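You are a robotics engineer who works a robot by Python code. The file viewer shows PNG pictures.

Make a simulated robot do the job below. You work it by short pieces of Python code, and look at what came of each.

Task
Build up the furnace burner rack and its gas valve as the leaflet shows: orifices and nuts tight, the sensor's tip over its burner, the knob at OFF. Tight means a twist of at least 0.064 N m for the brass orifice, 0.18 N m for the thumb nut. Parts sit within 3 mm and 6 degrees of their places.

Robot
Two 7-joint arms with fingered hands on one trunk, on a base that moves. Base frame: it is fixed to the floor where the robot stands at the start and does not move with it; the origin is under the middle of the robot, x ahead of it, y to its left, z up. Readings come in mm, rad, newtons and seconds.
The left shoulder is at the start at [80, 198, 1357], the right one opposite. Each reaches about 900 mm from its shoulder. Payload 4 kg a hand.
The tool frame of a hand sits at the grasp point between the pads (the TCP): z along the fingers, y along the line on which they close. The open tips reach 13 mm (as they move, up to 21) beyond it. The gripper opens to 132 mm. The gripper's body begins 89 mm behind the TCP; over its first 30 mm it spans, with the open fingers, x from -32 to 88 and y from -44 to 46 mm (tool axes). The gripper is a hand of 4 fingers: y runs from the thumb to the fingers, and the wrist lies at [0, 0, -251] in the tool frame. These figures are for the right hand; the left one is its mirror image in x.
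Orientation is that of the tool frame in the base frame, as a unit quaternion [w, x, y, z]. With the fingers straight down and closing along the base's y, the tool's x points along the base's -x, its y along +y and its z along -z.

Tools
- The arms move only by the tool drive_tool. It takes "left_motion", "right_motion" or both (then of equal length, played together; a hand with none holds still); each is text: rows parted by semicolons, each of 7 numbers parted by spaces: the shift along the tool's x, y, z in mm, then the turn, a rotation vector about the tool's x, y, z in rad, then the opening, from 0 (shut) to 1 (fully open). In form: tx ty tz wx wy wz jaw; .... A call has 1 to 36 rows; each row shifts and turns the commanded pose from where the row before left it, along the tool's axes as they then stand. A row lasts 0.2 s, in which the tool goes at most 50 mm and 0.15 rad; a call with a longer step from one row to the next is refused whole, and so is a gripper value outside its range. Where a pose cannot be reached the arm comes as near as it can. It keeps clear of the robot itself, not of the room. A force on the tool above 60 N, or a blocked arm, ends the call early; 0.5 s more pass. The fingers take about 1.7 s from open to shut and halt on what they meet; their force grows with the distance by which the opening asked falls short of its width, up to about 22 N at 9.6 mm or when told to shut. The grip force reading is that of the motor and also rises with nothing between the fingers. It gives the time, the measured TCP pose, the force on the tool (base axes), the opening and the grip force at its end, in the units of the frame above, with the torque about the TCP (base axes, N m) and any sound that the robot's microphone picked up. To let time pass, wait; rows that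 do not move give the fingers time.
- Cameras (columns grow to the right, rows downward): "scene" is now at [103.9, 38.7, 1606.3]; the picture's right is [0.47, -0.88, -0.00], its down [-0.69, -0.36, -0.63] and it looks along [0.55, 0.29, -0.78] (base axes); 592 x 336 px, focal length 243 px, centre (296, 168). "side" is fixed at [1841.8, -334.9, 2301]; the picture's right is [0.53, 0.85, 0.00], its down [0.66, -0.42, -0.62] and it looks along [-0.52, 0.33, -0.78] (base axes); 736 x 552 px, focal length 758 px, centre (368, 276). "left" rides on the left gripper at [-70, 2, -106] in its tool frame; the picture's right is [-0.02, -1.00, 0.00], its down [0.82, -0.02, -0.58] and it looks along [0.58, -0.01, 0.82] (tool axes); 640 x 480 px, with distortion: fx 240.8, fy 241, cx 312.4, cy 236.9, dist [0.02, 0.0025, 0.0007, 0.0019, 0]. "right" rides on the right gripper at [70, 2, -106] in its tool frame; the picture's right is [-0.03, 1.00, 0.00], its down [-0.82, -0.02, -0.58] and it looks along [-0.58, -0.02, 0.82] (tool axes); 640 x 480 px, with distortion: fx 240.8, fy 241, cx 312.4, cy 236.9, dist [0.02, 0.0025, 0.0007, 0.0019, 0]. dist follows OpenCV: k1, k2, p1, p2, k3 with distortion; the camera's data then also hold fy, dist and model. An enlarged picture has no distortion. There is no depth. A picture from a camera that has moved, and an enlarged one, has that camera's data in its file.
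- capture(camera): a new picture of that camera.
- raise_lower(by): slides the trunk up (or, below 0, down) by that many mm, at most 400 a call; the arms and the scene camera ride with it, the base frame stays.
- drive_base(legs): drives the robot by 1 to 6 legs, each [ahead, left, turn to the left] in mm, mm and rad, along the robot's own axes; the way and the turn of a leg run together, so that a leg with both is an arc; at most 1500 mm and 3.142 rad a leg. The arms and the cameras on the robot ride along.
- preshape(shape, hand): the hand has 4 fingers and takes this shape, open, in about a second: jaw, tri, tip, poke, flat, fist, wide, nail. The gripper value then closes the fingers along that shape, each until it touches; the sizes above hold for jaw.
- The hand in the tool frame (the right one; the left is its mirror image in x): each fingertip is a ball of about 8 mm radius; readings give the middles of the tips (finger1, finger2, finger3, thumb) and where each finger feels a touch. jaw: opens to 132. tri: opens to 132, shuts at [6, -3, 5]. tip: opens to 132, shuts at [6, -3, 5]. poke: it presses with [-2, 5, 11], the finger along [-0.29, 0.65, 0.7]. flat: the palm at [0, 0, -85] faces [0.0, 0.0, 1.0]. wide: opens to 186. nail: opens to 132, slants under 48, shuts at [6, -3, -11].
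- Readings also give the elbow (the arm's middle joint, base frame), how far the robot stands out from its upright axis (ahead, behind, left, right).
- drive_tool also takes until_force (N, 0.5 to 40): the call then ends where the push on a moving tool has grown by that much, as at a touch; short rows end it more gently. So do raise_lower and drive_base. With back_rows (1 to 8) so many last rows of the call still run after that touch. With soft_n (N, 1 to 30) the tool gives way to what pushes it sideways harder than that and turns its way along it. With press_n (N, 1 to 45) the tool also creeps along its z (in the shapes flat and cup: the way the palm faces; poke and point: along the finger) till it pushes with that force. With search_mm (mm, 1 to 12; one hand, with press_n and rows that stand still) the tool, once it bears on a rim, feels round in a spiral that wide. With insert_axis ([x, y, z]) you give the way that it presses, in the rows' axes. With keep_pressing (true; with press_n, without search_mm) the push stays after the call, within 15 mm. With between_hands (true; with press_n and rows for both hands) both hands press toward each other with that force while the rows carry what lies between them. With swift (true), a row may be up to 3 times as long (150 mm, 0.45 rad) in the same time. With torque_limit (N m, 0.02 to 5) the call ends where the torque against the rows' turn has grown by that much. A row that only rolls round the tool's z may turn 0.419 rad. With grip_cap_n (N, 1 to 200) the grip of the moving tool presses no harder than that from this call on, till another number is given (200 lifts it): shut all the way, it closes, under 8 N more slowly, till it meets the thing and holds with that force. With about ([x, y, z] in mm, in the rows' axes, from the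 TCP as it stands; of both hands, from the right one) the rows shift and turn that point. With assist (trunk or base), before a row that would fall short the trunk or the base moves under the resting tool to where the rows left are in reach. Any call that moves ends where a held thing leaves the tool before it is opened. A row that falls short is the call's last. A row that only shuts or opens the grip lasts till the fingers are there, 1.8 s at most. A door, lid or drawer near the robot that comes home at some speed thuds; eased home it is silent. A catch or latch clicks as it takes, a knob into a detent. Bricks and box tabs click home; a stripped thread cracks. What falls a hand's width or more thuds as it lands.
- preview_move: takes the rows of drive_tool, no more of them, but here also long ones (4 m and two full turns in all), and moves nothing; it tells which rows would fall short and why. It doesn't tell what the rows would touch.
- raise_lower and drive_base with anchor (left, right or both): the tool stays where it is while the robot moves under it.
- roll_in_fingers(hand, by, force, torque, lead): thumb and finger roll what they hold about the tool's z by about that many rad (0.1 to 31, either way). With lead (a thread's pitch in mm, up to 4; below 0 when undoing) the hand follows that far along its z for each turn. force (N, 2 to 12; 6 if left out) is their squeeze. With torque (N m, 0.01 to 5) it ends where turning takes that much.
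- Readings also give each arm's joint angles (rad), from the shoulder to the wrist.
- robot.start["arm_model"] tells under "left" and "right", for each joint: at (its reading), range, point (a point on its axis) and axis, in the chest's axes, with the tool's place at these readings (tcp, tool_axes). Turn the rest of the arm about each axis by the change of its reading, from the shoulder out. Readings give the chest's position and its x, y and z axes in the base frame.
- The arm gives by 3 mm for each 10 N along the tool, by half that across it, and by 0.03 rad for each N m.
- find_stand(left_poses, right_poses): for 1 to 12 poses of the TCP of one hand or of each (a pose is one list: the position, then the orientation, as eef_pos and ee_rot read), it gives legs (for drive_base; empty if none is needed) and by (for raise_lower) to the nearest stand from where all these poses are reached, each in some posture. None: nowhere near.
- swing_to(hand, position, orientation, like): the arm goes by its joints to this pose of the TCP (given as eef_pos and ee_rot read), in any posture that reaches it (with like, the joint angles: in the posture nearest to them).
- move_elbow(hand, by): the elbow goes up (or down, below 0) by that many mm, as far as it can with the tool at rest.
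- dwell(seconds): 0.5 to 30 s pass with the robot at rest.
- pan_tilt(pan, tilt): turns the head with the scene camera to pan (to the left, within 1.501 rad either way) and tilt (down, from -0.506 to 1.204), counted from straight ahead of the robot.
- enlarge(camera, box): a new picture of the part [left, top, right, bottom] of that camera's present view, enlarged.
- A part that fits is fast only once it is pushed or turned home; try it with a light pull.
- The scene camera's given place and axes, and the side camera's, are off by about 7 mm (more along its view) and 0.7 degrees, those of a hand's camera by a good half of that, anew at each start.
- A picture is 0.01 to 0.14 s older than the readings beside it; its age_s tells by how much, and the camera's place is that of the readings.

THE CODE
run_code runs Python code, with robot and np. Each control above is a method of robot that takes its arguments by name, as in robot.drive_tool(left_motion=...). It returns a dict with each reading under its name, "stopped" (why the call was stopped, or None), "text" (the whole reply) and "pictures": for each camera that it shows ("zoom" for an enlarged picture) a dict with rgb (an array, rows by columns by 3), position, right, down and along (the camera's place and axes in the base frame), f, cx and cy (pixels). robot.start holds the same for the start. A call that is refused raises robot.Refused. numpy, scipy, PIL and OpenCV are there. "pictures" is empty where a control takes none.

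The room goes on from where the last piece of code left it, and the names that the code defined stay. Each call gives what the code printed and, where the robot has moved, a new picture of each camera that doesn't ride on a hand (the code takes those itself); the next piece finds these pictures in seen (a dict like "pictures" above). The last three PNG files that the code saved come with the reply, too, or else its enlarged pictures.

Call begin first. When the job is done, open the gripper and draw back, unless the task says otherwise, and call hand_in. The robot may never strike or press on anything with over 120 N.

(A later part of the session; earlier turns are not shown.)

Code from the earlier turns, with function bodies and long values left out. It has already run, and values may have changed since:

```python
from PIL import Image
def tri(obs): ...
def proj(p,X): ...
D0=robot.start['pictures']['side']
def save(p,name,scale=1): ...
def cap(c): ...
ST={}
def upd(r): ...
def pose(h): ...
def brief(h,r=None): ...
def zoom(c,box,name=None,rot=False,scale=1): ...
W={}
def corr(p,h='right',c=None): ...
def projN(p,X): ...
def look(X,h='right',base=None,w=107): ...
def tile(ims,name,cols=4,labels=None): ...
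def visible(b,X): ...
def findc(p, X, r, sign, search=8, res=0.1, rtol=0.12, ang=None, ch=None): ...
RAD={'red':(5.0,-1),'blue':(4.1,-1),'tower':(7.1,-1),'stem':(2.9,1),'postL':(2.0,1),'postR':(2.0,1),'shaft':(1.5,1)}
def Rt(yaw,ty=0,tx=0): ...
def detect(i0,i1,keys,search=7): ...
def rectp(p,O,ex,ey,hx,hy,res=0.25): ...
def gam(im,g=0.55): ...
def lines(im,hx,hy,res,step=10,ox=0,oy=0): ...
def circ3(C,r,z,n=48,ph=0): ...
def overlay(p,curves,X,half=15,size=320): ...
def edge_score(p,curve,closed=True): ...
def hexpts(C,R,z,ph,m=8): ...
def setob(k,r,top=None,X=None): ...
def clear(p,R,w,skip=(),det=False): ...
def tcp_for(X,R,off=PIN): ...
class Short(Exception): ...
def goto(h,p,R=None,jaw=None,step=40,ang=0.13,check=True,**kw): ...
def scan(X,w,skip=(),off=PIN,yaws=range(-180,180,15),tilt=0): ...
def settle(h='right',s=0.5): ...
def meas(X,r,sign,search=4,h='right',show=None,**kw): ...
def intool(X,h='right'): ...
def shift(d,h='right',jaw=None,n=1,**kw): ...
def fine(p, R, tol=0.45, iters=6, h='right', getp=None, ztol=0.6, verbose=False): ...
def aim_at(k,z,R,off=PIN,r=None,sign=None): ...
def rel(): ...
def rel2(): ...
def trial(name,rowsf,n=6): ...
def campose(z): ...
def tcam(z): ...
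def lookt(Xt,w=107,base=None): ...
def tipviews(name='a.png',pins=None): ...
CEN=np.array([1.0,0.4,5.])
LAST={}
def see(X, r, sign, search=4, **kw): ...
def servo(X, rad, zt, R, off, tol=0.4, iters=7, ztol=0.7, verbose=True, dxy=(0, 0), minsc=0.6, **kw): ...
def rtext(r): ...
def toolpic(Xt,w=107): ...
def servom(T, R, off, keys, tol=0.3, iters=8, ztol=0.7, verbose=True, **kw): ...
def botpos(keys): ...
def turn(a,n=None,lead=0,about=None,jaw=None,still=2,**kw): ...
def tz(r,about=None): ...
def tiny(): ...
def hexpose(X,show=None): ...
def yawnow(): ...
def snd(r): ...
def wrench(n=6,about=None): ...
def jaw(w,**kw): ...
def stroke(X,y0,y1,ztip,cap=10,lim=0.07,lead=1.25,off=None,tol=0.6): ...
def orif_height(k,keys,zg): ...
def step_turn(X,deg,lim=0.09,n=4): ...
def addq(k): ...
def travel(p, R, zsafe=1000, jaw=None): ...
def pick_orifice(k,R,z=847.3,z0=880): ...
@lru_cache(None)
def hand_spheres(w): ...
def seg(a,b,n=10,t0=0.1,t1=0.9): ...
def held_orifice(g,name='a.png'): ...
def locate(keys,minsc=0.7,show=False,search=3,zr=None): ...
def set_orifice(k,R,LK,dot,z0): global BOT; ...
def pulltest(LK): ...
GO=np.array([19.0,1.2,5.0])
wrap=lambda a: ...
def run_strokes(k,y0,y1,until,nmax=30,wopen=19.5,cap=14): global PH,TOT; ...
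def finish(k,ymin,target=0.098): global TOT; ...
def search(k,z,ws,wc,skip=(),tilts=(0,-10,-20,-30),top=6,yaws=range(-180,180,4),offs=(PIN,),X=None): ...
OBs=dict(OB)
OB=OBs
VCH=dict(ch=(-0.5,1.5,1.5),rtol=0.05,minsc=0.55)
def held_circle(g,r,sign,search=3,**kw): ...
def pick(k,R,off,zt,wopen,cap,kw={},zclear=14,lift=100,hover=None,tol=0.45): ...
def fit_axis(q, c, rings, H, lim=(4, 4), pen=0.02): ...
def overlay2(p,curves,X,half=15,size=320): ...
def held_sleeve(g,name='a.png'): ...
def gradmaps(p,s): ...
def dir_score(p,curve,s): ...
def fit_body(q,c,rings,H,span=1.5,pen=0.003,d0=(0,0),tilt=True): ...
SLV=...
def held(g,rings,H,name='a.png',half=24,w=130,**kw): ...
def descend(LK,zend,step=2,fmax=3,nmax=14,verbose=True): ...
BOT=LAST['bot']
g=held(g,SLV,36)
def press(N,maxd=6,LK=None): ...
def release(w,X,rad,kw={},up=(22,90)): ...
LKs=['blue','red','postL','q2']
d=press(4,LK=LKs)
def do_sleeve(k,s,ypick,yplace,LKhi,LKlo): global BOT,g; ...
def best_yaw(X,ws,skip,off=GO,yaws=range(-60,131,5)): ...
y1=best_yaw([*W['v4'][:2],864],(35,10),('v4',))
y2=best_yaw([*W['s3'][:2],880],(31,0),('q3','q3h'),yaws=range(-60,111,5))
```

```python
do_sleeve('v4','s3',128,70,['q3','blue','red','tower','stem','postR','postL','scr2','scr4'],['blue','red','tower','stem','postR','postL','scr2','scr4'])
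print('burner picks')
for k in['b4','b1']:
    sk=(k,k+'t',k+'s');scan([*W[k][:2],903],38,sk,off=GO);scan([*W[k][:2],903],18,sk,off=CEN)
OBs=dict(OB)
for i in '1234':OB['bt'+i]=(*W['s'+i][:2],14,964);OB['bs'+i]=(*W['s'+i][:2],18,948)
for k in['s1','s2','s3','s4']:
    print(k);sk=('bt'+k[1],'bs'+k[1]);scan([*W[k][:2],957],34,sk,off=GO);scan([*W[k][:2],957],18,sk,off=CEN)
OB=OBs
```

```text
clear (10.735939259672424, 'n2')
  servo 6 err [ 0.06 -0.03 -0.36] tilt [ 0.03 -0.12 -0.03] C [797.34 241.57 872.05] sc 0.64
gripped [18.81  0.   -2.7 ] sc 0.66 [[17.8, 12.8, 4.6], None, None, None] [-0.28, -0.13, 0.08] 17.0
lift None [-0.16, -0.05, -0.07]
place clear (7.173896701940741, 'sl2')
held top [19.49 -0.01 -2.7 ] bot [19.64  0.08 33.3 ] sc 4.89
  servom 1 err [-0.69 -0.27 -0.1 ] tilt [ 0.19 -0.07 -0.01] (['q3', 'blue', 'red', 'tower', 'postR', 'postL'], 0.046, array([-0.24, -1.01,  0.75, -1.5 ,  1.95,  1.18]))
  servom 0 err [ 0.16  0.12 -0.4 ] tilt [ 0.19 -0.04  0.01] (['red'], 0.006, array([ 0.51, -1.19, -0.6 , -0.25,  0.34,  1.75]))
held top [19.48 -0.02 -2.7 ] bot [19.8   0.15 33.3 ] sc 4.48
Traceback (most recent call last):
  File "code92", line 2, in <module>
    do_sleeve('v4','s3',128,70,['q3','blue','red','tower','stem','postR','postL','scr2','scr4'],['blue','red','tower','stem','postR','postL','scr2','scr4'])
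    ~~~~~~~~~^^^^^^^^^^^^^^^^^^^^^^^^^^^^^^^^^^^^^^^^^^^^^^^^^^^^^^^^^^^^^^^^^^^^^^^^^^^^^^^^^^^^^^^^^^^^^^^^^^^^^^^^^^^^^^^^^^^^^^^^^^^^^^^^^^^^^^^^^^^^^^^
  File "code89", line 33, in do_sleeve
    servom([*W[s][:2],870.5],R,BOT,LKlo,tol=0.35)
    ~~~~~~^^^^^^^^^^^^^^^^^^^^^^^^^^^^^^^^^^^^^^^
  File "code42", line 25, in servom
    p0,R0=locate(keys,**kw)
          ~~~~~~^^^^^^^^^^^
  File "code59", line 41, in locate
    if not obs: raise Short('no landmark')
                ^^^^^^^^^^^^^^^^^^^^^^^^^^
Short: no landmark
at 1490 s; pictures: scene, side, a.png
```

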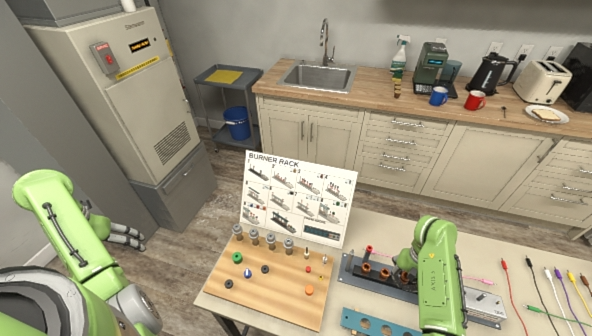

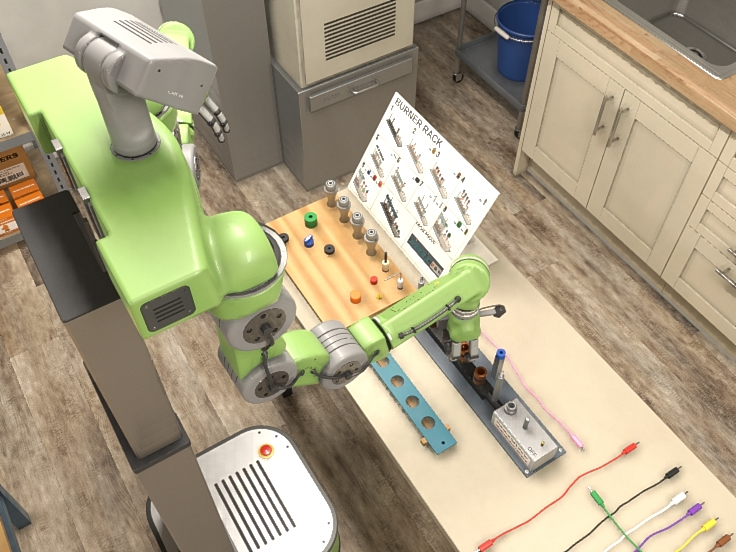

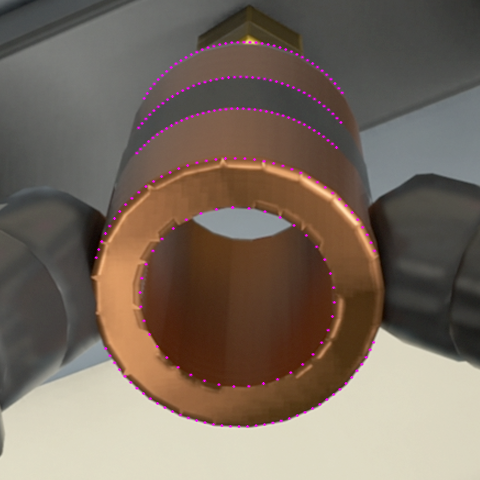

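```python
def botpos(keys):
    try: p,R=locate(keys)
    except Short:
        p1,R=pose('right');p=(p1+campose(corr(cap('right')))[0])/2
    return p+R@BOT
print(botpos([]))
z,F=descend([],850,step=3);B=botpos([]);print(B)
if B[2]<853.2:
    d=press(3);shift([0,0,d*0.7]);g=held(g,SLV,36)
    release(31,np.r_[W['s3'][:2],888],RAD['v1'],VCH);OB['sl3']=(*W['s3'][:2],13.3,888)
print('burner picks')
for k in['b4','b1']:
    sk=(k,k+'t',k+'s');scan([*W[k][:2],905],38,sk,off=GO);scan([*W[k][:2],905],18,sk,off=CEN)
OBs=dict(OB)
for i in '1234':OB['bt'+i]=(*W['s'+i][:2],14,964);OB['bs'+i]=(*W['s'+i][:2],18,948)
for k in['s1','s2','s3','s4']:
    print(k);sk=('bt'+k[1],'bs'+k[1]);scan([*W[k][:2],957],34,sk,off=GO);scan([*W[k][:2],957],18,sk,off=CEN)
OB=OBs
```

```text
[1195.43  323.16  870.54]
867.4 [-0.2, -0.2, -0.3] | 865.6 [-0.0, 0.0, -0.1] | 861.5 [-0.0, -0.3, -0.6] | 859.2 [-0.4, -0.0, -0.2] | 856.8 [-0.8, 0.2, -0.6] | 853.2 [-0.3, -0.2, -0.1] | 853.8 [0.2, 0.3, 0.8] STOP
[1195.65  322.62  853.05]
press 0.8 [-0.48, -0.34, 3.02] None
held top [19.19  0.12 -2.7 ] bot [19.14 -0.07 33.3 ] sc 4.35
released None None [1195.42  321.85  888.  ] r 8.95 sc 0.78
burner picks
  t0 x19 -180:28 -165:18 -150:10 -135:9 -120:15 -105:8 -90:5 -75:8 -60:-1 -45:-5 -30:-1 -15:6 0:15 15:7 30:-1 45:-4 60:2 75:11 90:9 105:11 120:13 135:9 150:11 165:18
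  t0 x1 -180:26 -165:21 -150:18 -135:12 -120:9 -105:11 -90:17 -75:11 -60:9 -45:11 -30:17 -15:21 0:26 15:21 30:17 45:14 60:13 75:16 90:22 105:16 120:14 135:15 150:18 165:21
  t0 x19 -180:15 -165:7 -150:-1 -135:-4 -120:2 -105:11 -90:9 -75:11 -60:18 -45:26 -30:33 -15:40 0:46 15:39 30:33 45:26 60:16 75:8 90:5 105:8 120:-1 135:-5 150:-1 165:6
  t0 x1 -180:26 -165:21 -150:17 -135:14 -120:13 -105:16 -90:21 -75:16 -60:14 -45:15 -30:18 -15:21 0:26 15:21 30:18 45:12 60:9 75:11 90:17 105:11 120:9 135:11 150:17 165:21
s1
  t0 x19 -180:10 -165:2 -150:-6 -135:-8 -120:-1 -105:7 -90:5 -75:8 -60:2 -45:-6 -30:0 -15:7 0:17 15:8 30:0 45:-4 60:5 75:5 90:2 105:4 120:-3 135:-8 150:-6 165:1
  t0 x1 -180:20 -165:16 -150:12 -135:8 -120:8 -105:10 -90:16 -75:10 -60:7 -45:9 -30:13 -15:16 0:21 15:16 30:12 45:7 60:4 75:6 90:12 105:6 120:4 135:6 150:12 165:16
s2
  t0 x19 -180:10 -165:2 -150:-6 -135:-8 -120:-1 -105:5 -90:2 -75:4 -60:-3 -45:-8 -30:-6 -15:1 0:10 15:2 30:-6 45:-8 60:-1 75:5 90:2 105:4 120:-3 135:-8 150:-6 165:1
  t0 x1 -180:20 -165:16 -150:12 -135:7 -120:4 -105:6 -90:12 -75:6 -60:4 -45:6 -30:12 -15:16 0:20 15:16 30:12 45:7 60:4 75:6 90:12 105:6 120:4 135:6 150:12 165:16
s3
  t0 x19 -180:10 -165:2 -150:-6 -135:-8 -120:-1 -105:5 -90:2 -75:4 -60:-3 -45:-8 -30:-6 -15:1 0:10 15:2 30:-6 45:-8 60:-1 75:5 90:2 105:4 120:-3 135:-8 150:-6 165:1
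  t0 x1 -180:20 -165:16 -150:12 -135:7 -120:4 -105:6 -90:12 -75:6 -60:4 -45:6 -30:12 -15:16 0:20 15:16 30:12 45:7 60:4 75:6 90:12 105:6 120:4 135:6 150:12 165:16
s4
  t0 x19 -180:17 -165:8 -150:0 -135:-4 -120:5 -105:5 -90:2 -75:4 -60:-3 -45:-8 -30:-6 -15:1 0:10 15:2 30:-6 45:-8 60:-1 75:7 90:5 105:8 120:2 135:-6 150:0 165:7
  t0 x1 -180:21 -165:16 -150:12 -135:7 -120:4 -105:6 -90:12 -75:6 -60:4 -45:6 -30:12 -15:16 0:20 15:16 30:12 45:8 60:8 75:11 90:16 105:11 120:8 135:9 150:13 165:16
at 1507 s; pictures: scene, side, a.png
```

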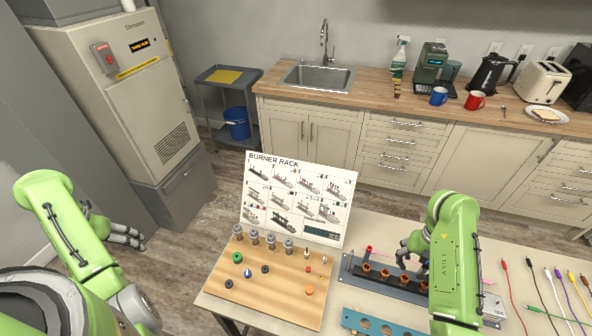

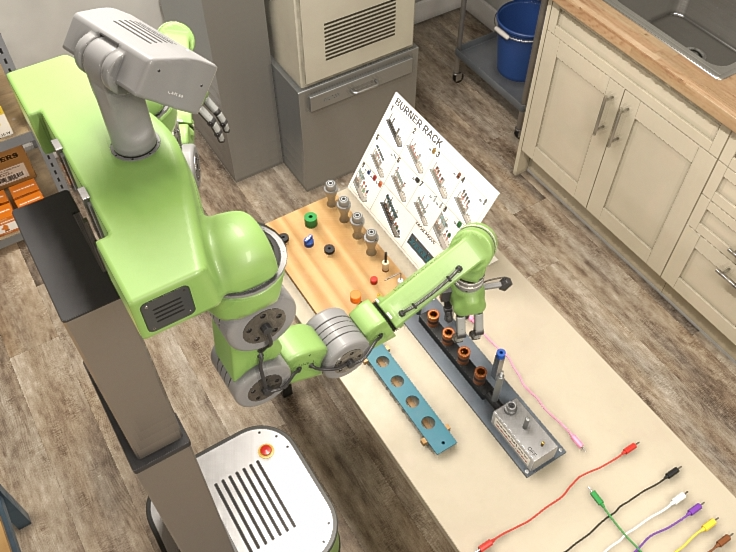

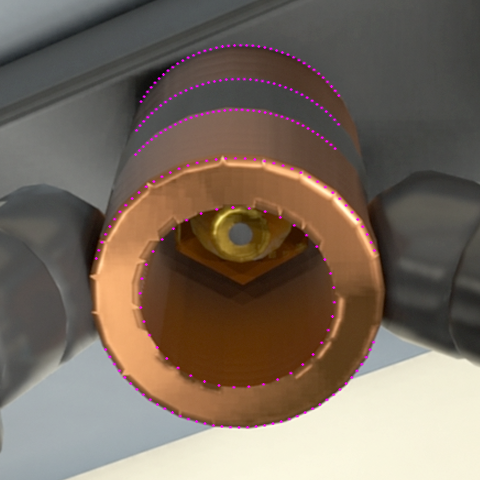

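```python
def base_to(x):
    d=ST['robot x, y, heading'];dx=x-d[0];dy=-220-d[1];h=d[2]
    r=upd(robot.drive_base(legs=[[dx*np.cos(h)+dy*np.sin(h),-dx*np.sin(h)+dy*np.cos(h),float(np.pi/2-h)]]));print('base',r['robot x, y, heading'],r['stopped'])
    if r['stopped']:raise Short(r['stopped'])
goto('right',[1000,270,1040],Rt(0));base_to(740)
BCH=dict(rtol=0.05)
g=pick('b1',Rt(0),GO,905.5,37,12,BCH,lift=0)
BRN=[(4.4,0,(0,360),1),(9.15,0,(0,360),1),(18,18.3,(-50,50),0.5),(13.5,77.6,(-55,55),1.5)]
g=held(g,BRN,90,half=34,w=150)
```

```text
base [744.1, -223.4, 1.569] None
clear (45.730167166193276, 'b2s')
  servo 0 err [ 0.21  0.02 -0.03] tilt [-0.23 -0.21 -0.09] C [610.72 320.59 914.18] sc 0.93
gripped [18.52 -0.1  -2.7 ] sc 0.92 [[16.7, 14.5, 4.8], None, None, [16.8, -14.0, 5.5]] [0.34, -0.02, -0.1] 16.5
held top [18.5 -0.1 -2.7] bot [17.48  0.86 87.3 ] sc 4.88
at 1523 s; pictures: scene, side, a.png
```

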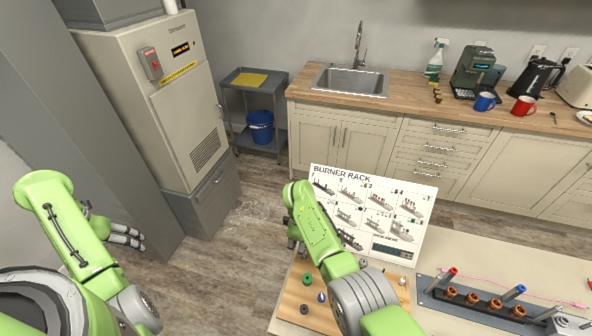

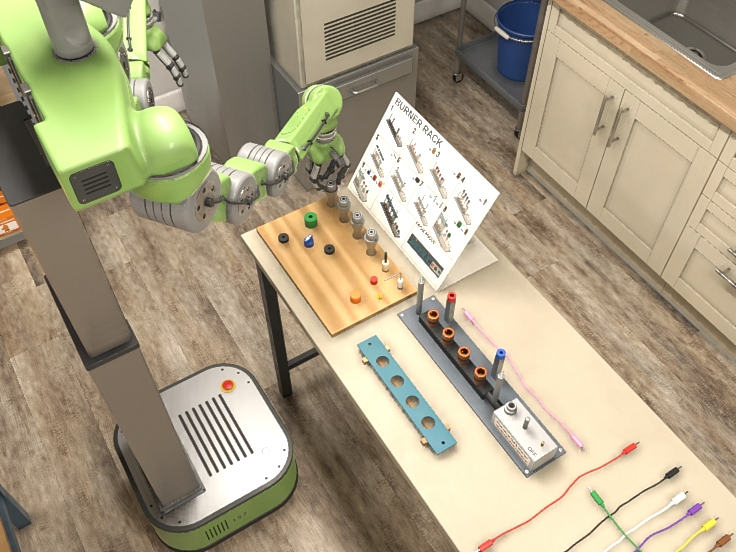

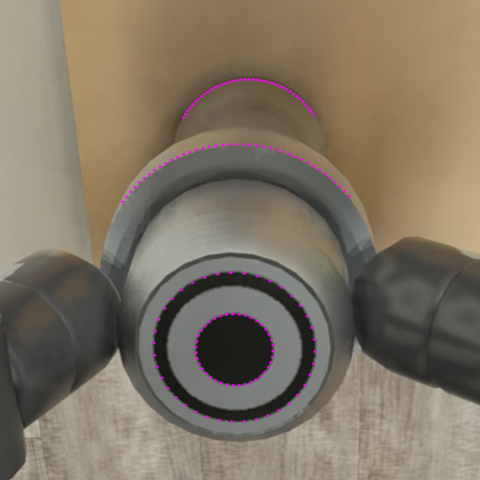

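```python
jaw(37);settle()
g0=held(g,BRN,90,half=34,w=150,name='b.png');p,R0=pose('right')
up=R0.T@np.array([0,0,-90.]);BB=LAST['bot']-(g0+up);BB[2]=0;print('expected',g0+up,'bias',BB)
e=servo(W['b1'],RAD['b1'],905.5,Rt(0),np.array([19.0,0.3,5]),tol=0.35,**BCH)
jaw(0,grip_cap_n=12);g=held(g,BRN,90,half=34,w=150);print(LAST['bot']-BB,settle()['right_mean force'])
for i in range(4):
    r=shift([0,0,5],n=2,until_force=8);print(r['stopped'],settle()['right_mean force'])
    if r['stopped']:break
g=held(g,BRN,90,half=34,w=150);print(LAST['bot']-BB)
```

```text
held top [18.56  0.44 -2.7 ] bot [17.4   0.58 87.3 ] sc 4.89
expected [18.38  0.8  87.3 ] bias [-0.98 -0.21  0.  ]
  servo 3 err [0.2  0.12 0.12] tilt [-0.06  0.3  -0.09] C [611.22 321.97 914.18] sc 0.92
held top [18.56  0.71 -2.7 ] bot [18.56  0.02 87.3 ] sc 4.81
[19.54  0.24 87.3 ] [0.48, -0.14, 0.51]
None [-0.21, 0.28, -0.77]
None [0.15, 0.2, -0.58]
None [0.33, 0.17, -0.57]
None [0.18, -0.36, -0.5]
held top [18.24  0.63 -2.7 ] bot [19.05  1.15 87.3 ] sc 5.17
[20.03  1.36 87.3 ]
at 1535 s; pictures: scene, side, b.png, a.png
```

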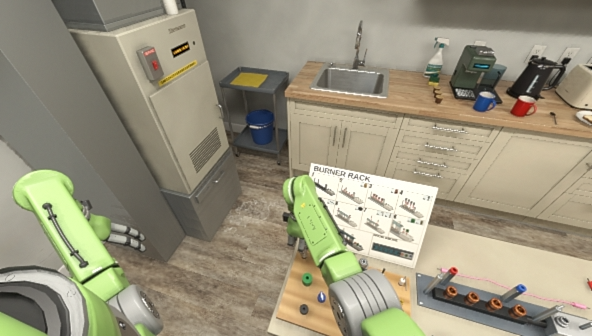

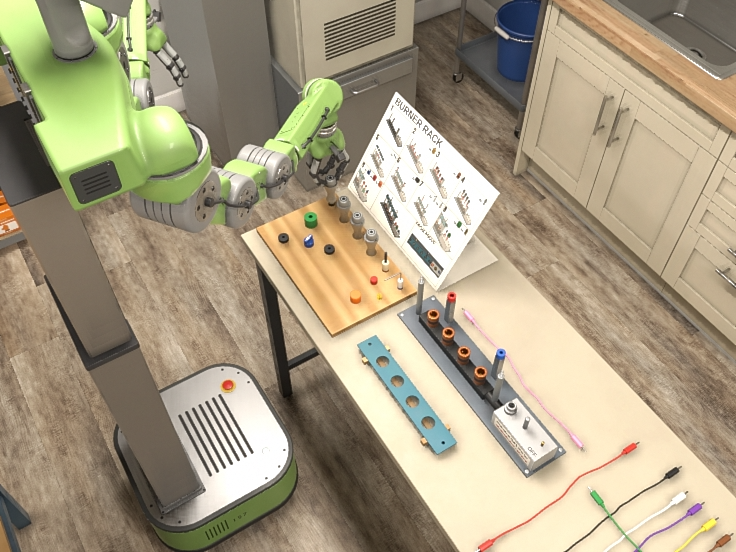

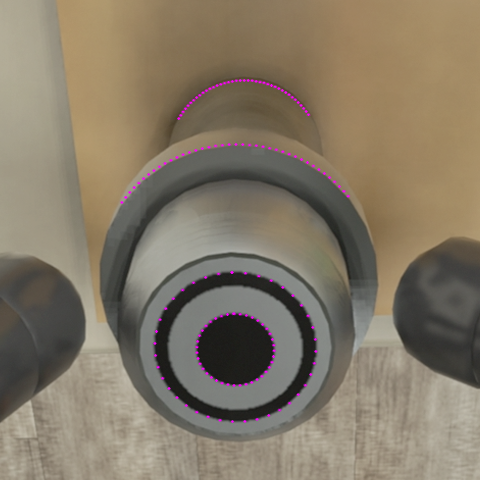

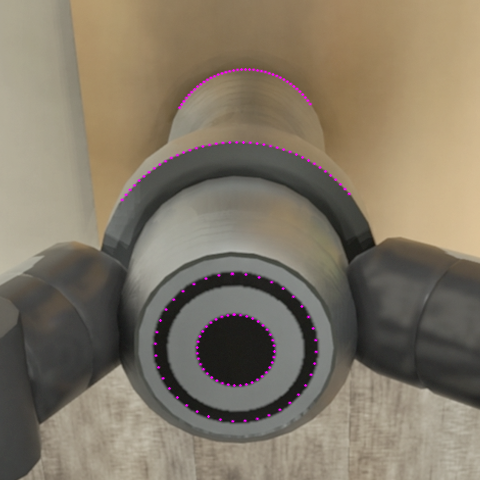

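```python
for kk in('b1','b1t','b1s'):OB.pop(kk,None)
BB=np.array([-0.8,0,0])
shift([0,0,95],n=5);goto('right',[720,235,1030],Rt(0),step=20);base_to(1000)
goto('right',[1236,250,1030],Rt(0),step=20);settle();brief('right')
g=held(g,BRN,90,half=34,w=150);BOT=LAST['bot']-BB
p,R0=pose('right');X=p+R0@(g+[0,0,50]);u,v=proj(D0,X);z=zoom('side',[u-61,v-46,u+61,v+46])
d=X-z['position'];ex=np.array([d[1],-d[0],0]);ex/=np.linalg.norm(ex)
Image.fromarray(lines(rectp(z,X,ex,np.array([0,0,-1.]),40,70,0.2),40,70,0.2,10,0,50)).save('b.png')
```

```text
base [1001.6, -219.6, 1.566] None
right pos [1235.5  251.2 1030.1] yaw 0.3 z [0.002, -0.002, -1.0] F [0.6, 1.0, -0.8] T [0.03, 0.02, 0.0] w 14.2 gf 11.9 stop None
held top [18.29  0.66 -2.7 ] bot [18.98  0.21 87.3 ] sc 5.13
at 1545 s; pictures: scene, side, a.png, b.png
```

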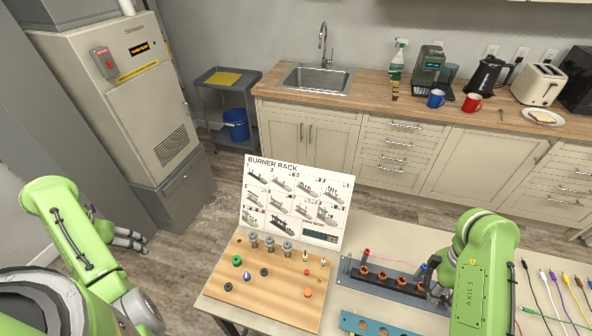

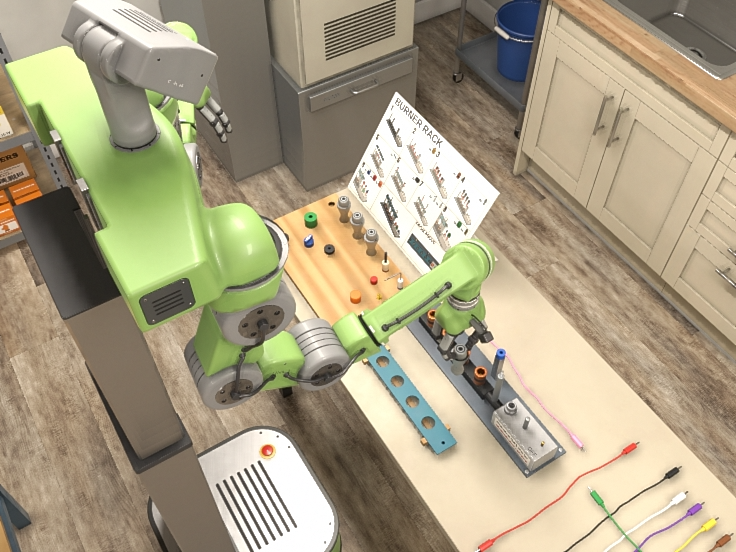

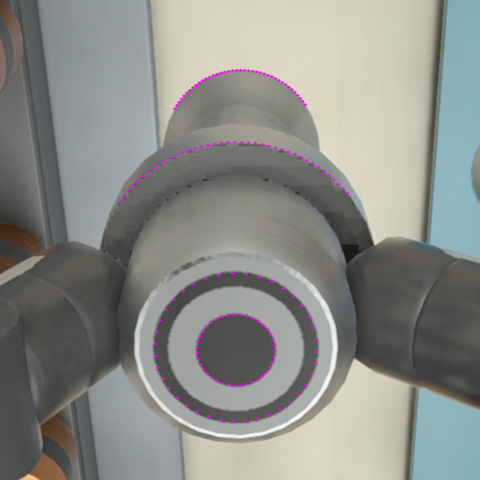

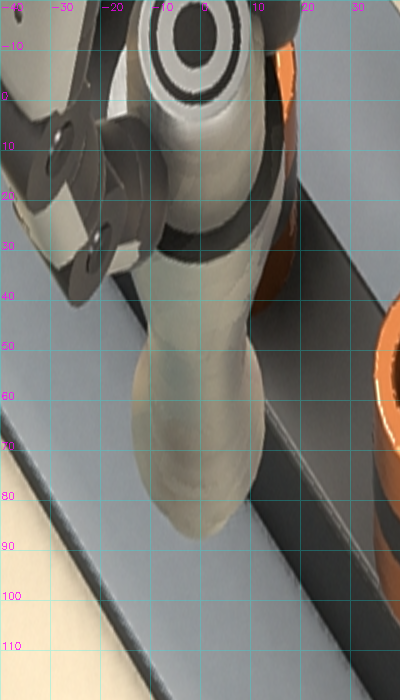

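```python
def mapsee(X,rad,keys,**kw):
    p,R=locate(keys);z=look(X);pz,Rz=campose(z);dR=R@Rz.T;q=dict(z);q['position']=p+dR@(z['position']-pz)
    for a in('right','down','along'):q[a]=dR@z[a]
    C,rr,sc,im=findc(q,X,*rad,**{**dict(search=3),**kw});LAST.update(im=im,mq=q);return C,rr,sc
def map_sleeve(s,keys):
    X=np.r_[W[s][:2],888.];C,rr,sc=mapsee(X,(8.85,-1),keys,ch=VCH['ch'],rtol=0.04)
    t,b,cv,s2=fit_body(LAST['mq'],C,[(13.3,0.3,(0,360),1),(8.85,0.2,(0,360),1)],36,span=0.7,tilt=False)
    tile([overlay2(LAST['mq'],cv,t,20,300)],'b.png');print('sleeve',s,C-X,t-X,'%.2f'%sc,LAST['loc'][:2]);return t
R=Rt(0);HB=88
def heldb(g):
    global BOT
    g=held(g,BRN,HB,half=34,w=150);BOT=LAST['bot']-BB;return g
g=heldb(g)
goto('right',tcp_for([W['s4'][0]-25,W['s4'][1],935],R,BOT),R,step=20);goto('right',tcp_for([W['s4'][0]-25,W['s4'][1],905],R,BOT),R,step=10);settle()
LKB=['blue','red','tower','postR','postL','stem','scr1','scr2']
T=map_sleeve('s4',LKB)
goto('right',tcp_for([*T[:2],900],R,BOT),R,step=10);settle();g=heldb(g)
servom([*T[:2],893],R,BOT,LKB,tol=0.3,show=True)
```

```text
held top [18.29  0.66 -2.7 ] bot [18.97  0.22 85.3 ] sc 5.19
sleeve s4 [-0.06 -1.08  0.  ] [-0.06 -1.05  0.  ] 0.87 (['blue', 'red', 'scr1'], 0.008)
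held top [18.28  0.67 -2.7 ] bot [19.1   0.17 85.3 ] sc 5.15
  servom 1 err [0.27 0.04 0.43] tilt [0.3  0.01 0.32] (['blue', 'red', 'postR', 'scr1'], 0.016, array([-0.85, -0.02, -0.13,  0.43,  1.12,  1.51]))
at 1550 s; pictures: scene, side, b.png, a.png, loc.png
```

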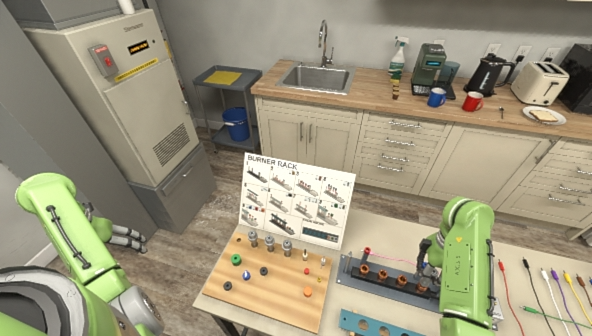

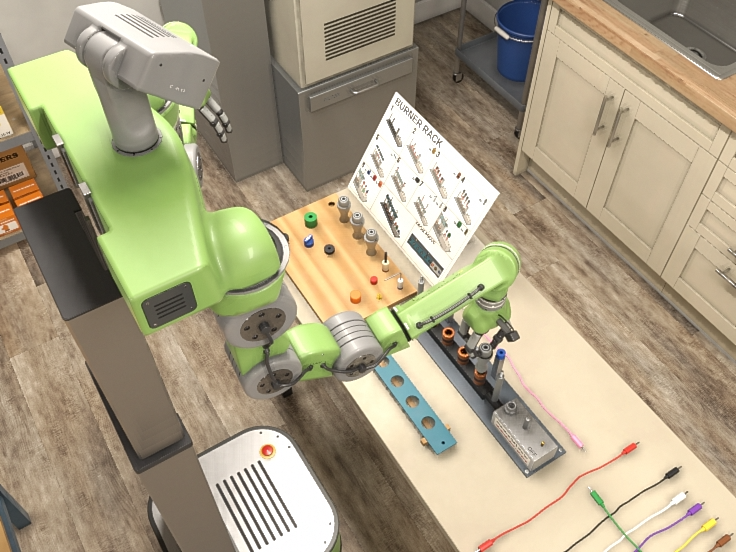

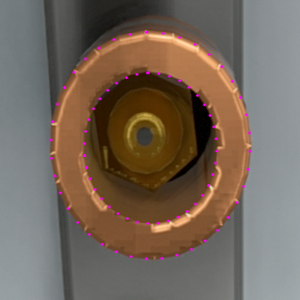

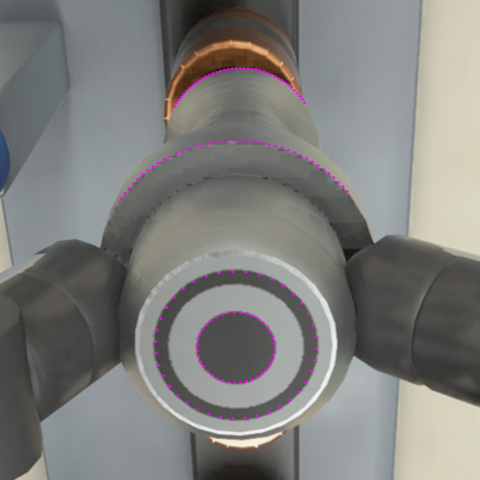

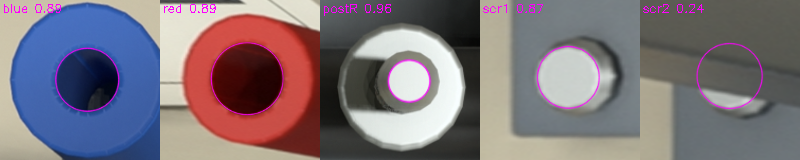

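```python
z,F=descend(LKB,876,step=2.5,fmax=2.5);print(botpos(LKB));g=heldb(g)
```

```text
890.3 [0.4, 0.1, -0.7] | 888.4 [0.3, 0.0, 0.0] | 888.4 [0.3, -0.1, -0.4] STOP
[1254.83  321.35  888.4 ]
held top [18.22  0.58 -2.7 ] bot [19.07  0.43 85.3 ] sc 5.41
at 1555 s; pictures: scene, side, a.png
```

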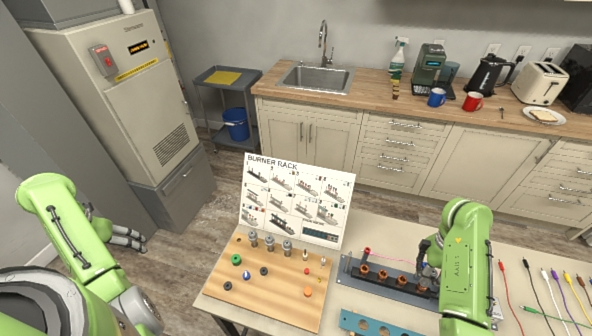

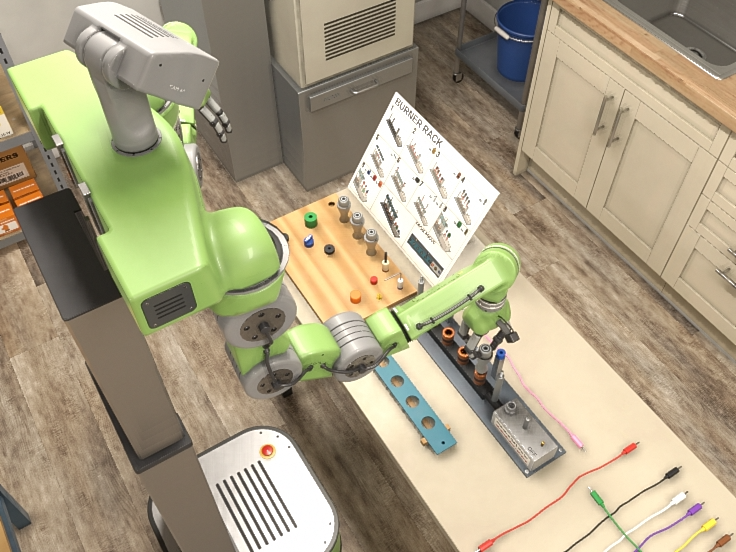

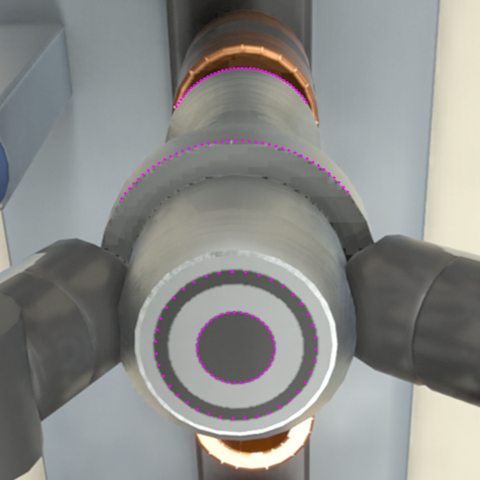

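```python
shift([0,0,1.2]);servom([*T[:2],889.5],R,BOT,LKB,tol=0.25,ztol=0.6)
z,F=descend(LKB,876,step=1.5,fmax=2.5);print(botpos(LKB));g=heldb(g)
```

```text
servom 7 err [ 0.09 -0.1  -0.07] tilt [0.24 0.02 0.33] (['blue', 'red', 'postR', 'scr1'], 0.019, array([-1.46, -0.02,  0.1 ,  0.31,  1.71,  0.02]))
887.4 [-0.6, -0.1, -0.6] | 886.5 [0.1, -0.1, -0.6] | 885.1 [0.1, 0.0, -0.5] | 883.7 [0.1, 0.1, -0.7] | 881.7 [0.0, 0.2, -0.8] | 881.4 [0.2, -0.1, -0.6] | 878.5 [-0.3, -0.2, -0.6] | 876.1 [-0.0, 0.0, -0.5] | 876.4 [0.2, 0.1, 0.6] | 876.8 [0.1, -0.0, 2.7]
[1255.53  320.78  876.31]
held top [18.09  0.58 -2.7 ] bot [19.19  0.57 85.3 ] sc 4.62
at 1571 s; pictures: scene, side, a.png
```

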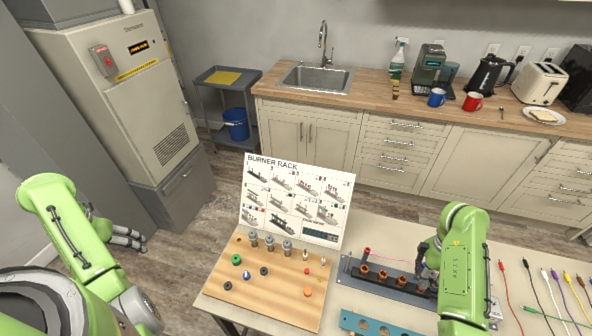

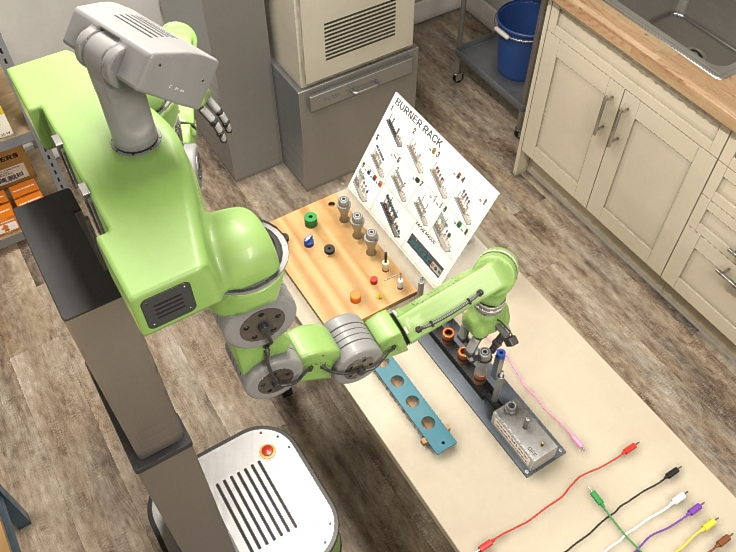

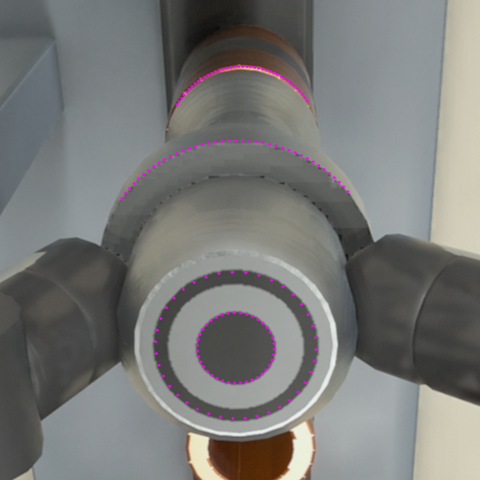

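```python
def finish_burner(s,keys):
    shift([0,0,1.8]);p,R0=locate(keys);top=p+R0@g;print('top',top-np.r_[W[s][:2],0])
    d=np.r_[W[s][:2]-top[:2],0]
    if np.linalg.norm(d)>0.6: shift(d*0.8);print(settle()['right_mean force'])
    jaw(35);settle()
    r=shift([0,0,24],n=4,until_force=3)
    if r['stopped']:raise Short(r['stopped'])
    C,rr,sc=mapsee(np.r_[W[s][:2],965.3],(4.4,-1),keys,rtol=0.05);print('stands at',C-np.r_[W[s][:2],0],'r %.2f sc %.2f'%(rr,sc))
    W['B'+s[1]]=C;OB['bt'+s[1]]=(*C[:2],14,964);OB['bs'+s[1]]=(*C[:2],18,948)
    shift([0,0,35],n=2)
finish_burner('s4',LKB)
save(cap('right'),'a.png')
```

```text
top [ -1.93  -0.76 964.34]
[-0.32, -0.55, 1.65]
stands at [ -0.38  -0.46 965.3 ] r 4.49 sc 0.93
at 1577 s; pictures: scene, side, a.png
```

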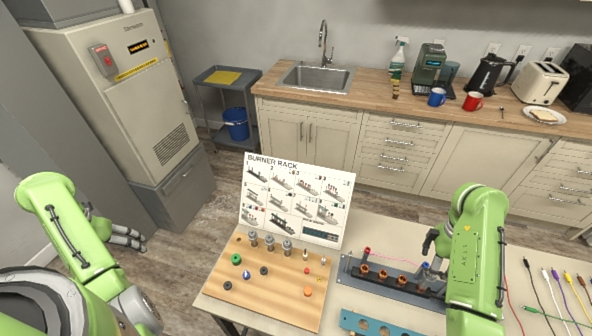

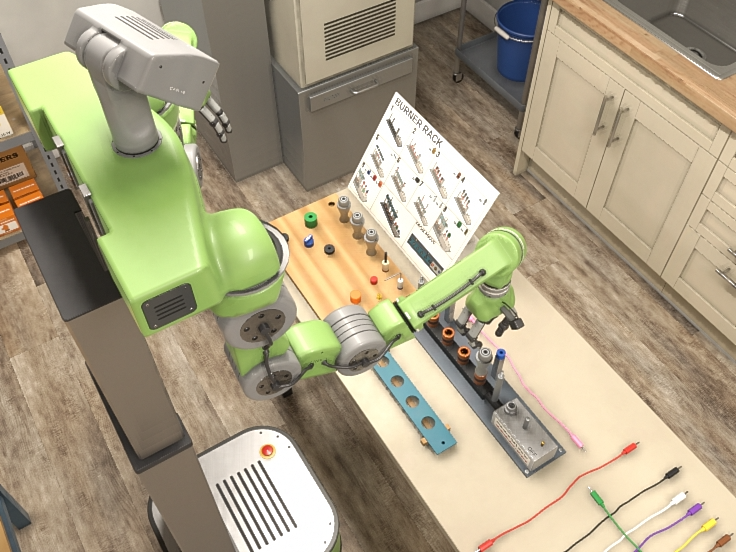

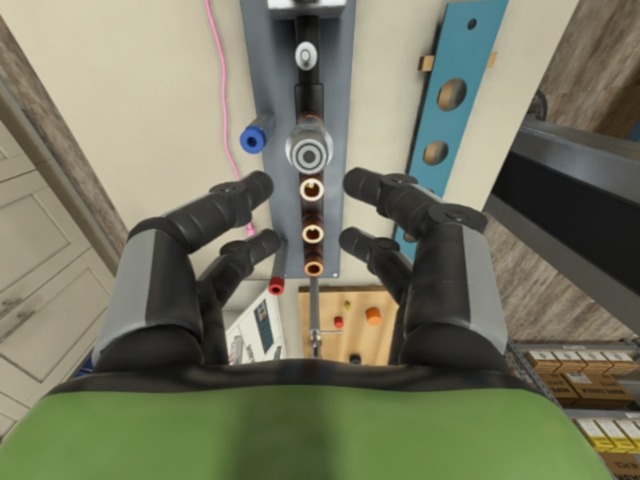

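```python
goto('right',[1140,322,1025],Rt(0));settle()
SL={s:map_sleeve(s,LKB) for s in['s1','s2','s3']}
def do_burner(k,s,bx):
    global g,BOT
    R=Rt(0);goto('right',[1000,270,1040],R);base_to(bx)
    g=pick(k,R,np.array([19.0,0.5,5]),905.5,37,12,BCH,lift=95)
    goto('right',[max(pose('right')[0][0],bx-40),235,1030],R,step=20);base_to(1000)
    T=SL[s];goto('right',[T[0]-19,250,1030],R,step=20);settle();g=heldb(g)
    goto('right',tcp_for([*T[:2],940],R,BOT),R,step=15);goto('right',tcp_for([*T[:2],898],R,BOT),R,step=10,until_force=3);settle();g=heldb(g)
    for att in range(4):
        servom([*T[:2],890],R,BOT,LKB,tol=0.25,ztol=0.6,iters=10)
        z,F=descend(LKB,875,step=2,fmax=2.5);B=botpos(LKB);print(B-np.r_[T[:2],0])
        if B[2]<877.3:break
        if B[2]<886.5:
            z,F=descend(LKB,875,step=1.5,fmax=4);B=botpos(LKB);print(B)
            if B[2]<877.3:break
            raise Short('stuck half way')
        shift([0,0,1.5]);g=heldb(g)
    else: raise Short('not in')
    g=heldb(g);finish_burner(s,LKB)
do_burner('b2','s3',790)
```

```text
sleeve s1 [ 1.73 -0.4   0.  ] [ 1.34 -0.25  0.  ] 0.90 (['red', 'postL', 'scr1', 'scr2'], 0.025)
sleeve s2 [ 0.34 -0.25  0.  ] [ 0.18 -0.66  0.  ] 0.84 (['red', 'postL', 'scr1', 'scr2'], 0.025)
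sleeve s3 [-0.57 -0.49  0.  ] [-0.58 -0.63  0.  ] 0.71 (['red', 'postL', 'scr1', 'scr2'], 0.025)
base [790.1, -219.3, 1.576] None
clear (45.960224632796276, 'b3s')
  servo 0 err [ 0.24 -0.17 -0.33] tilt [-0.09  0.33  0.11] C [676.   320.46 914.15] sc 0.91
gripped [19.04  1.36 -3.25] sc 0.92 [[18.3, 13.8, 4.6], None, None, [18.2, -13.9, 4.8]] [0.08, 0.29, 0.18] 14.8
lift None [0.26, -0.16, -0.39]
base [999.1, -219.3, 1.568] None
held top [18.81  1.28 -3.25] bot [18.85  1.6  84.75] sc 5.53
held top [18.78  1.29 -3.25] bot [19.05  1.62 84.75] sc 5.60
  servom 4 err [0.2  0.04 0.32] tilt [-0.1   0.31 -0.26] (['blue'], 0.003, array([ 0.25, -0.24,  0.24,  0.04,  0.89,  0.25]))
888.5 [0.1, -0.2, -0.5] | 886.4 [-0.3, 0.0, -1.2] | 883.6 [0.1, -0.1, -0.4] | 882.7 [0.4, 0.1, -0.6] | 880.9 [-0.1, -0.4, -0.3] | 877.8 [0.2, 0.3, -0.4] | 877.2 [-0.2, -0.1, -0.6] STOP
[  0.39  -0.16 877.71]
879.4 [0.3, -0.4, 2.8] | 879.2 [-0.3, -0.3, 4.8]
[1195.63  320.8   878.18]
Traceback (most recent call last):
  File "code101", line 22, in <module>
    do_burner('b2','s3',790)
    ~~~~~~~~~^^^^^^^^^^^^^^^
  File "code101", line 18, in do_burner
    raise Short('stuck half way')
Short: stuck half way
at 1623 s; pictures: scene, side, b.png, a.png
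```

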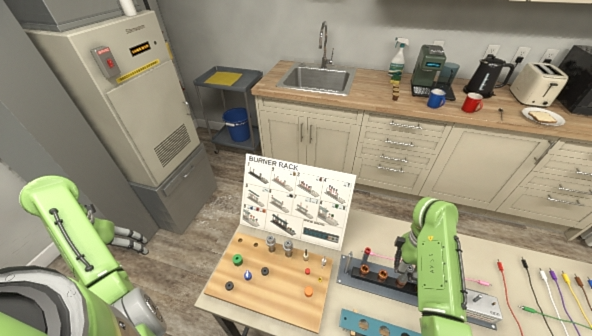

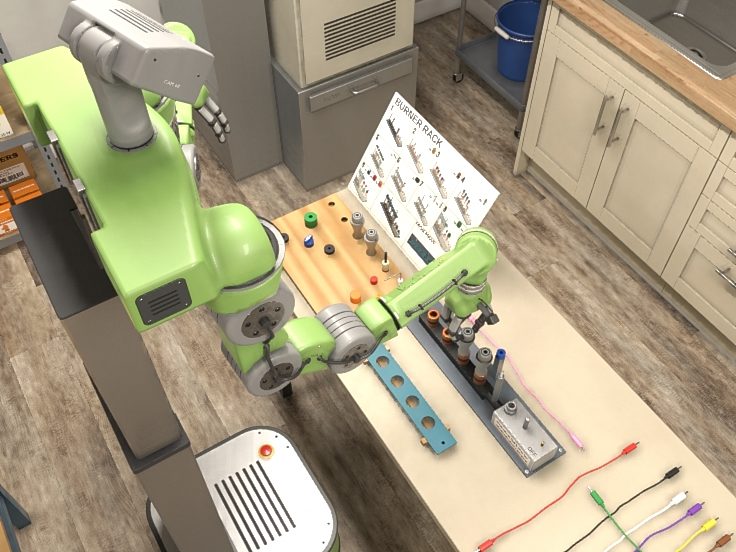

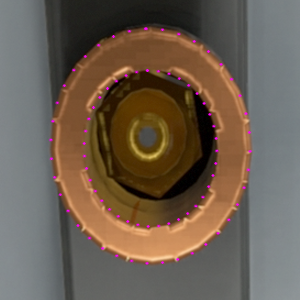

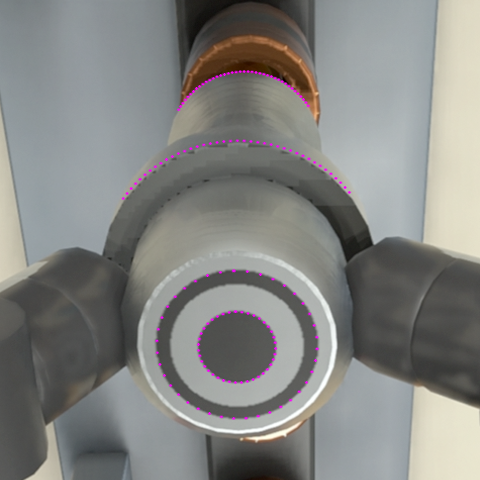

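```python
g=heldb(g)
shift([0,0,1.5]);finish_burner('s3',LKB)
def tri_circle(X,rad,poses,keys,**kw):
    obs=[]
    for p,R in poses:
        goto('right',p,R);settle();out=[]
        for x in X:
            C,rr,sc=mapsee(x,rad,keys,**kw);q=LAST['mq'];out.append((q,*projN(q,C)[0]))
        obs.append(out)
    return [tri([o[i] for o in obs]) for i in range(len(X))]
jaw(80)
print(tri_circle([W['B3'],W['B4']],(4.4,-1),[([1150,322,1030],Rt(0)),([1270,322,1030],Rt(0))],LKB,rtol=0.05))
```

```text
held top [18.42  1.42 -3.25] bot [18.81  1.16 84.75] sc 4.80
top [ -1.32  -0.81 966.89]
[-0.37, -0.25, 0.41]
stands at [ -1.44  -0.44 965.3 ] r 4.49 sc 0.93
Traceback (most recent call last):
  File "code102", line 13, in <module>
    print(tri_circle([W['B3'],W['B4']],(4.4,-1),[([1150,322,1030],Rt(0)),([1270,322,1030],Rt(0))],LKB,rtol=0.05))
          ~~~~~~~~~~^^^^^^^^^^^^^^^^^^^^^^^^^^^^^^^^^^^^^^^^^^^^^^^^^^^^^^^^^^^^^^^^^^^^^^^^^^^^^^^^^^^^^^^^^^^^
  File "code102", line 9, in tri_circle
    C,rr,sc=mapsee(x,rad,keys,**kw);q=LAST['mq'];out.append((q,*projN(q,C)[0]))
            ~~~~~~^^^^^^^^^^^^^^^^^
  File "code97", line 3, in mapsee
    p,R=locate(keys);z=look(X);pz,Rz=campose(z);dR=R@Rz.T;q=dict(z);q['position']=p+dR@(z['position']-pz)
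                                     ~~~~~~~^^^
  File "code39", line 13, in campose
    c=z['raw'];Rc=np.column_stack([c['right'],c['down'],c['along']]);U,_,Vt=np.linalg.svd(Rc);R=U@Vt@RTC.T
      ~^^^^^^^
TypeError: 'NoneType' object is not subscriptable
at 1633 s; pictures: scene, side, a.png
```

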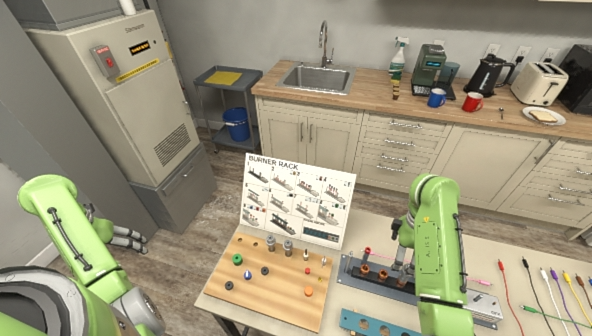

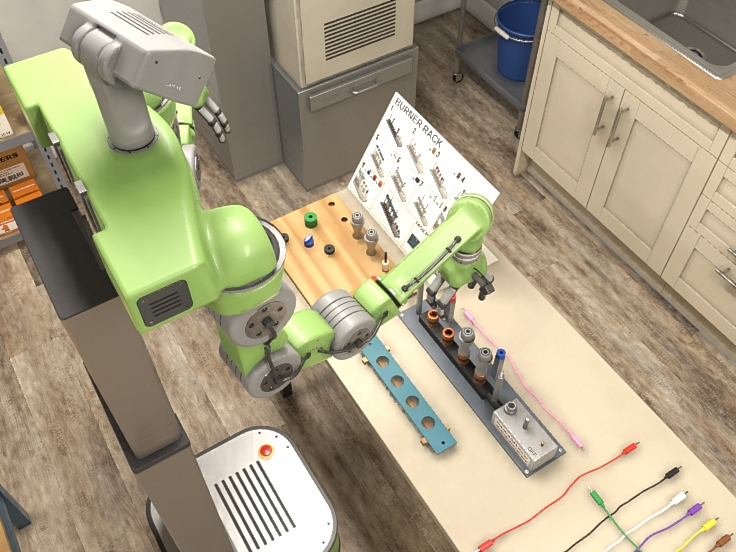

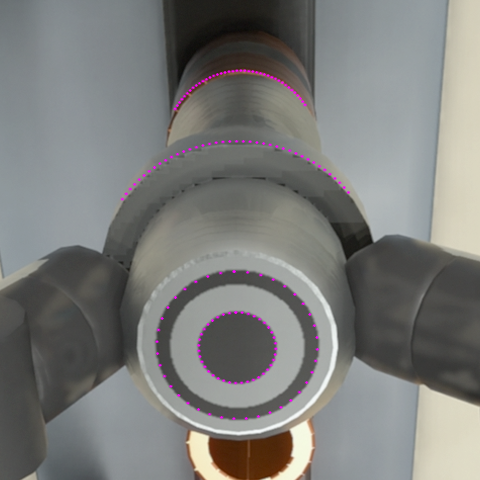

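```python
print(tri_circle([W['B3'],W['B4']],(4.4,-1),[([1205,322,1030],Rt(0)),([1295,322,1030],Rt(0))],LKB,rtol=0.05))
print(tri_circle([np.r_[SL['s1'][:2],888],np.r_[SL['s2'][:2],888]],(8.85,-1),[([1150,322,1030],Rt(0)),([1060,322,1030],Rt(0))],LKB,ch=VCH['ch'],rtol=0.05))
SL.update({s:map_sleeve(s,LKB) for s in['s1','s2']})
```

```text
[(array([1193.74,  321.32,  964.95]), [0.03, 0.03]), (array([1254.93,  321.26,  964.99]), [0.05, 0.05])]
[(array([1076.31,  321.26,  886.9 ]), [0.02, 0.02]), (array([1135.17,  321.28,  886.46]), [0.17, 0.17])]
sleeve s1 [ 1.32 -0.43  0.  ] [ 1.1  -0.29  0.  ] 0.84 (['red', 'postL', 'scr1', 'scr2'], 0.033)
sleeve s2 [-0.18 -0.28  0.  ] [-0.08 -0.46  0.  ] 0.83 (['red', 'postL', 'scr1', 'scr2'], 0.021)
at 1639 s; pictures: scene, side, b.png
```

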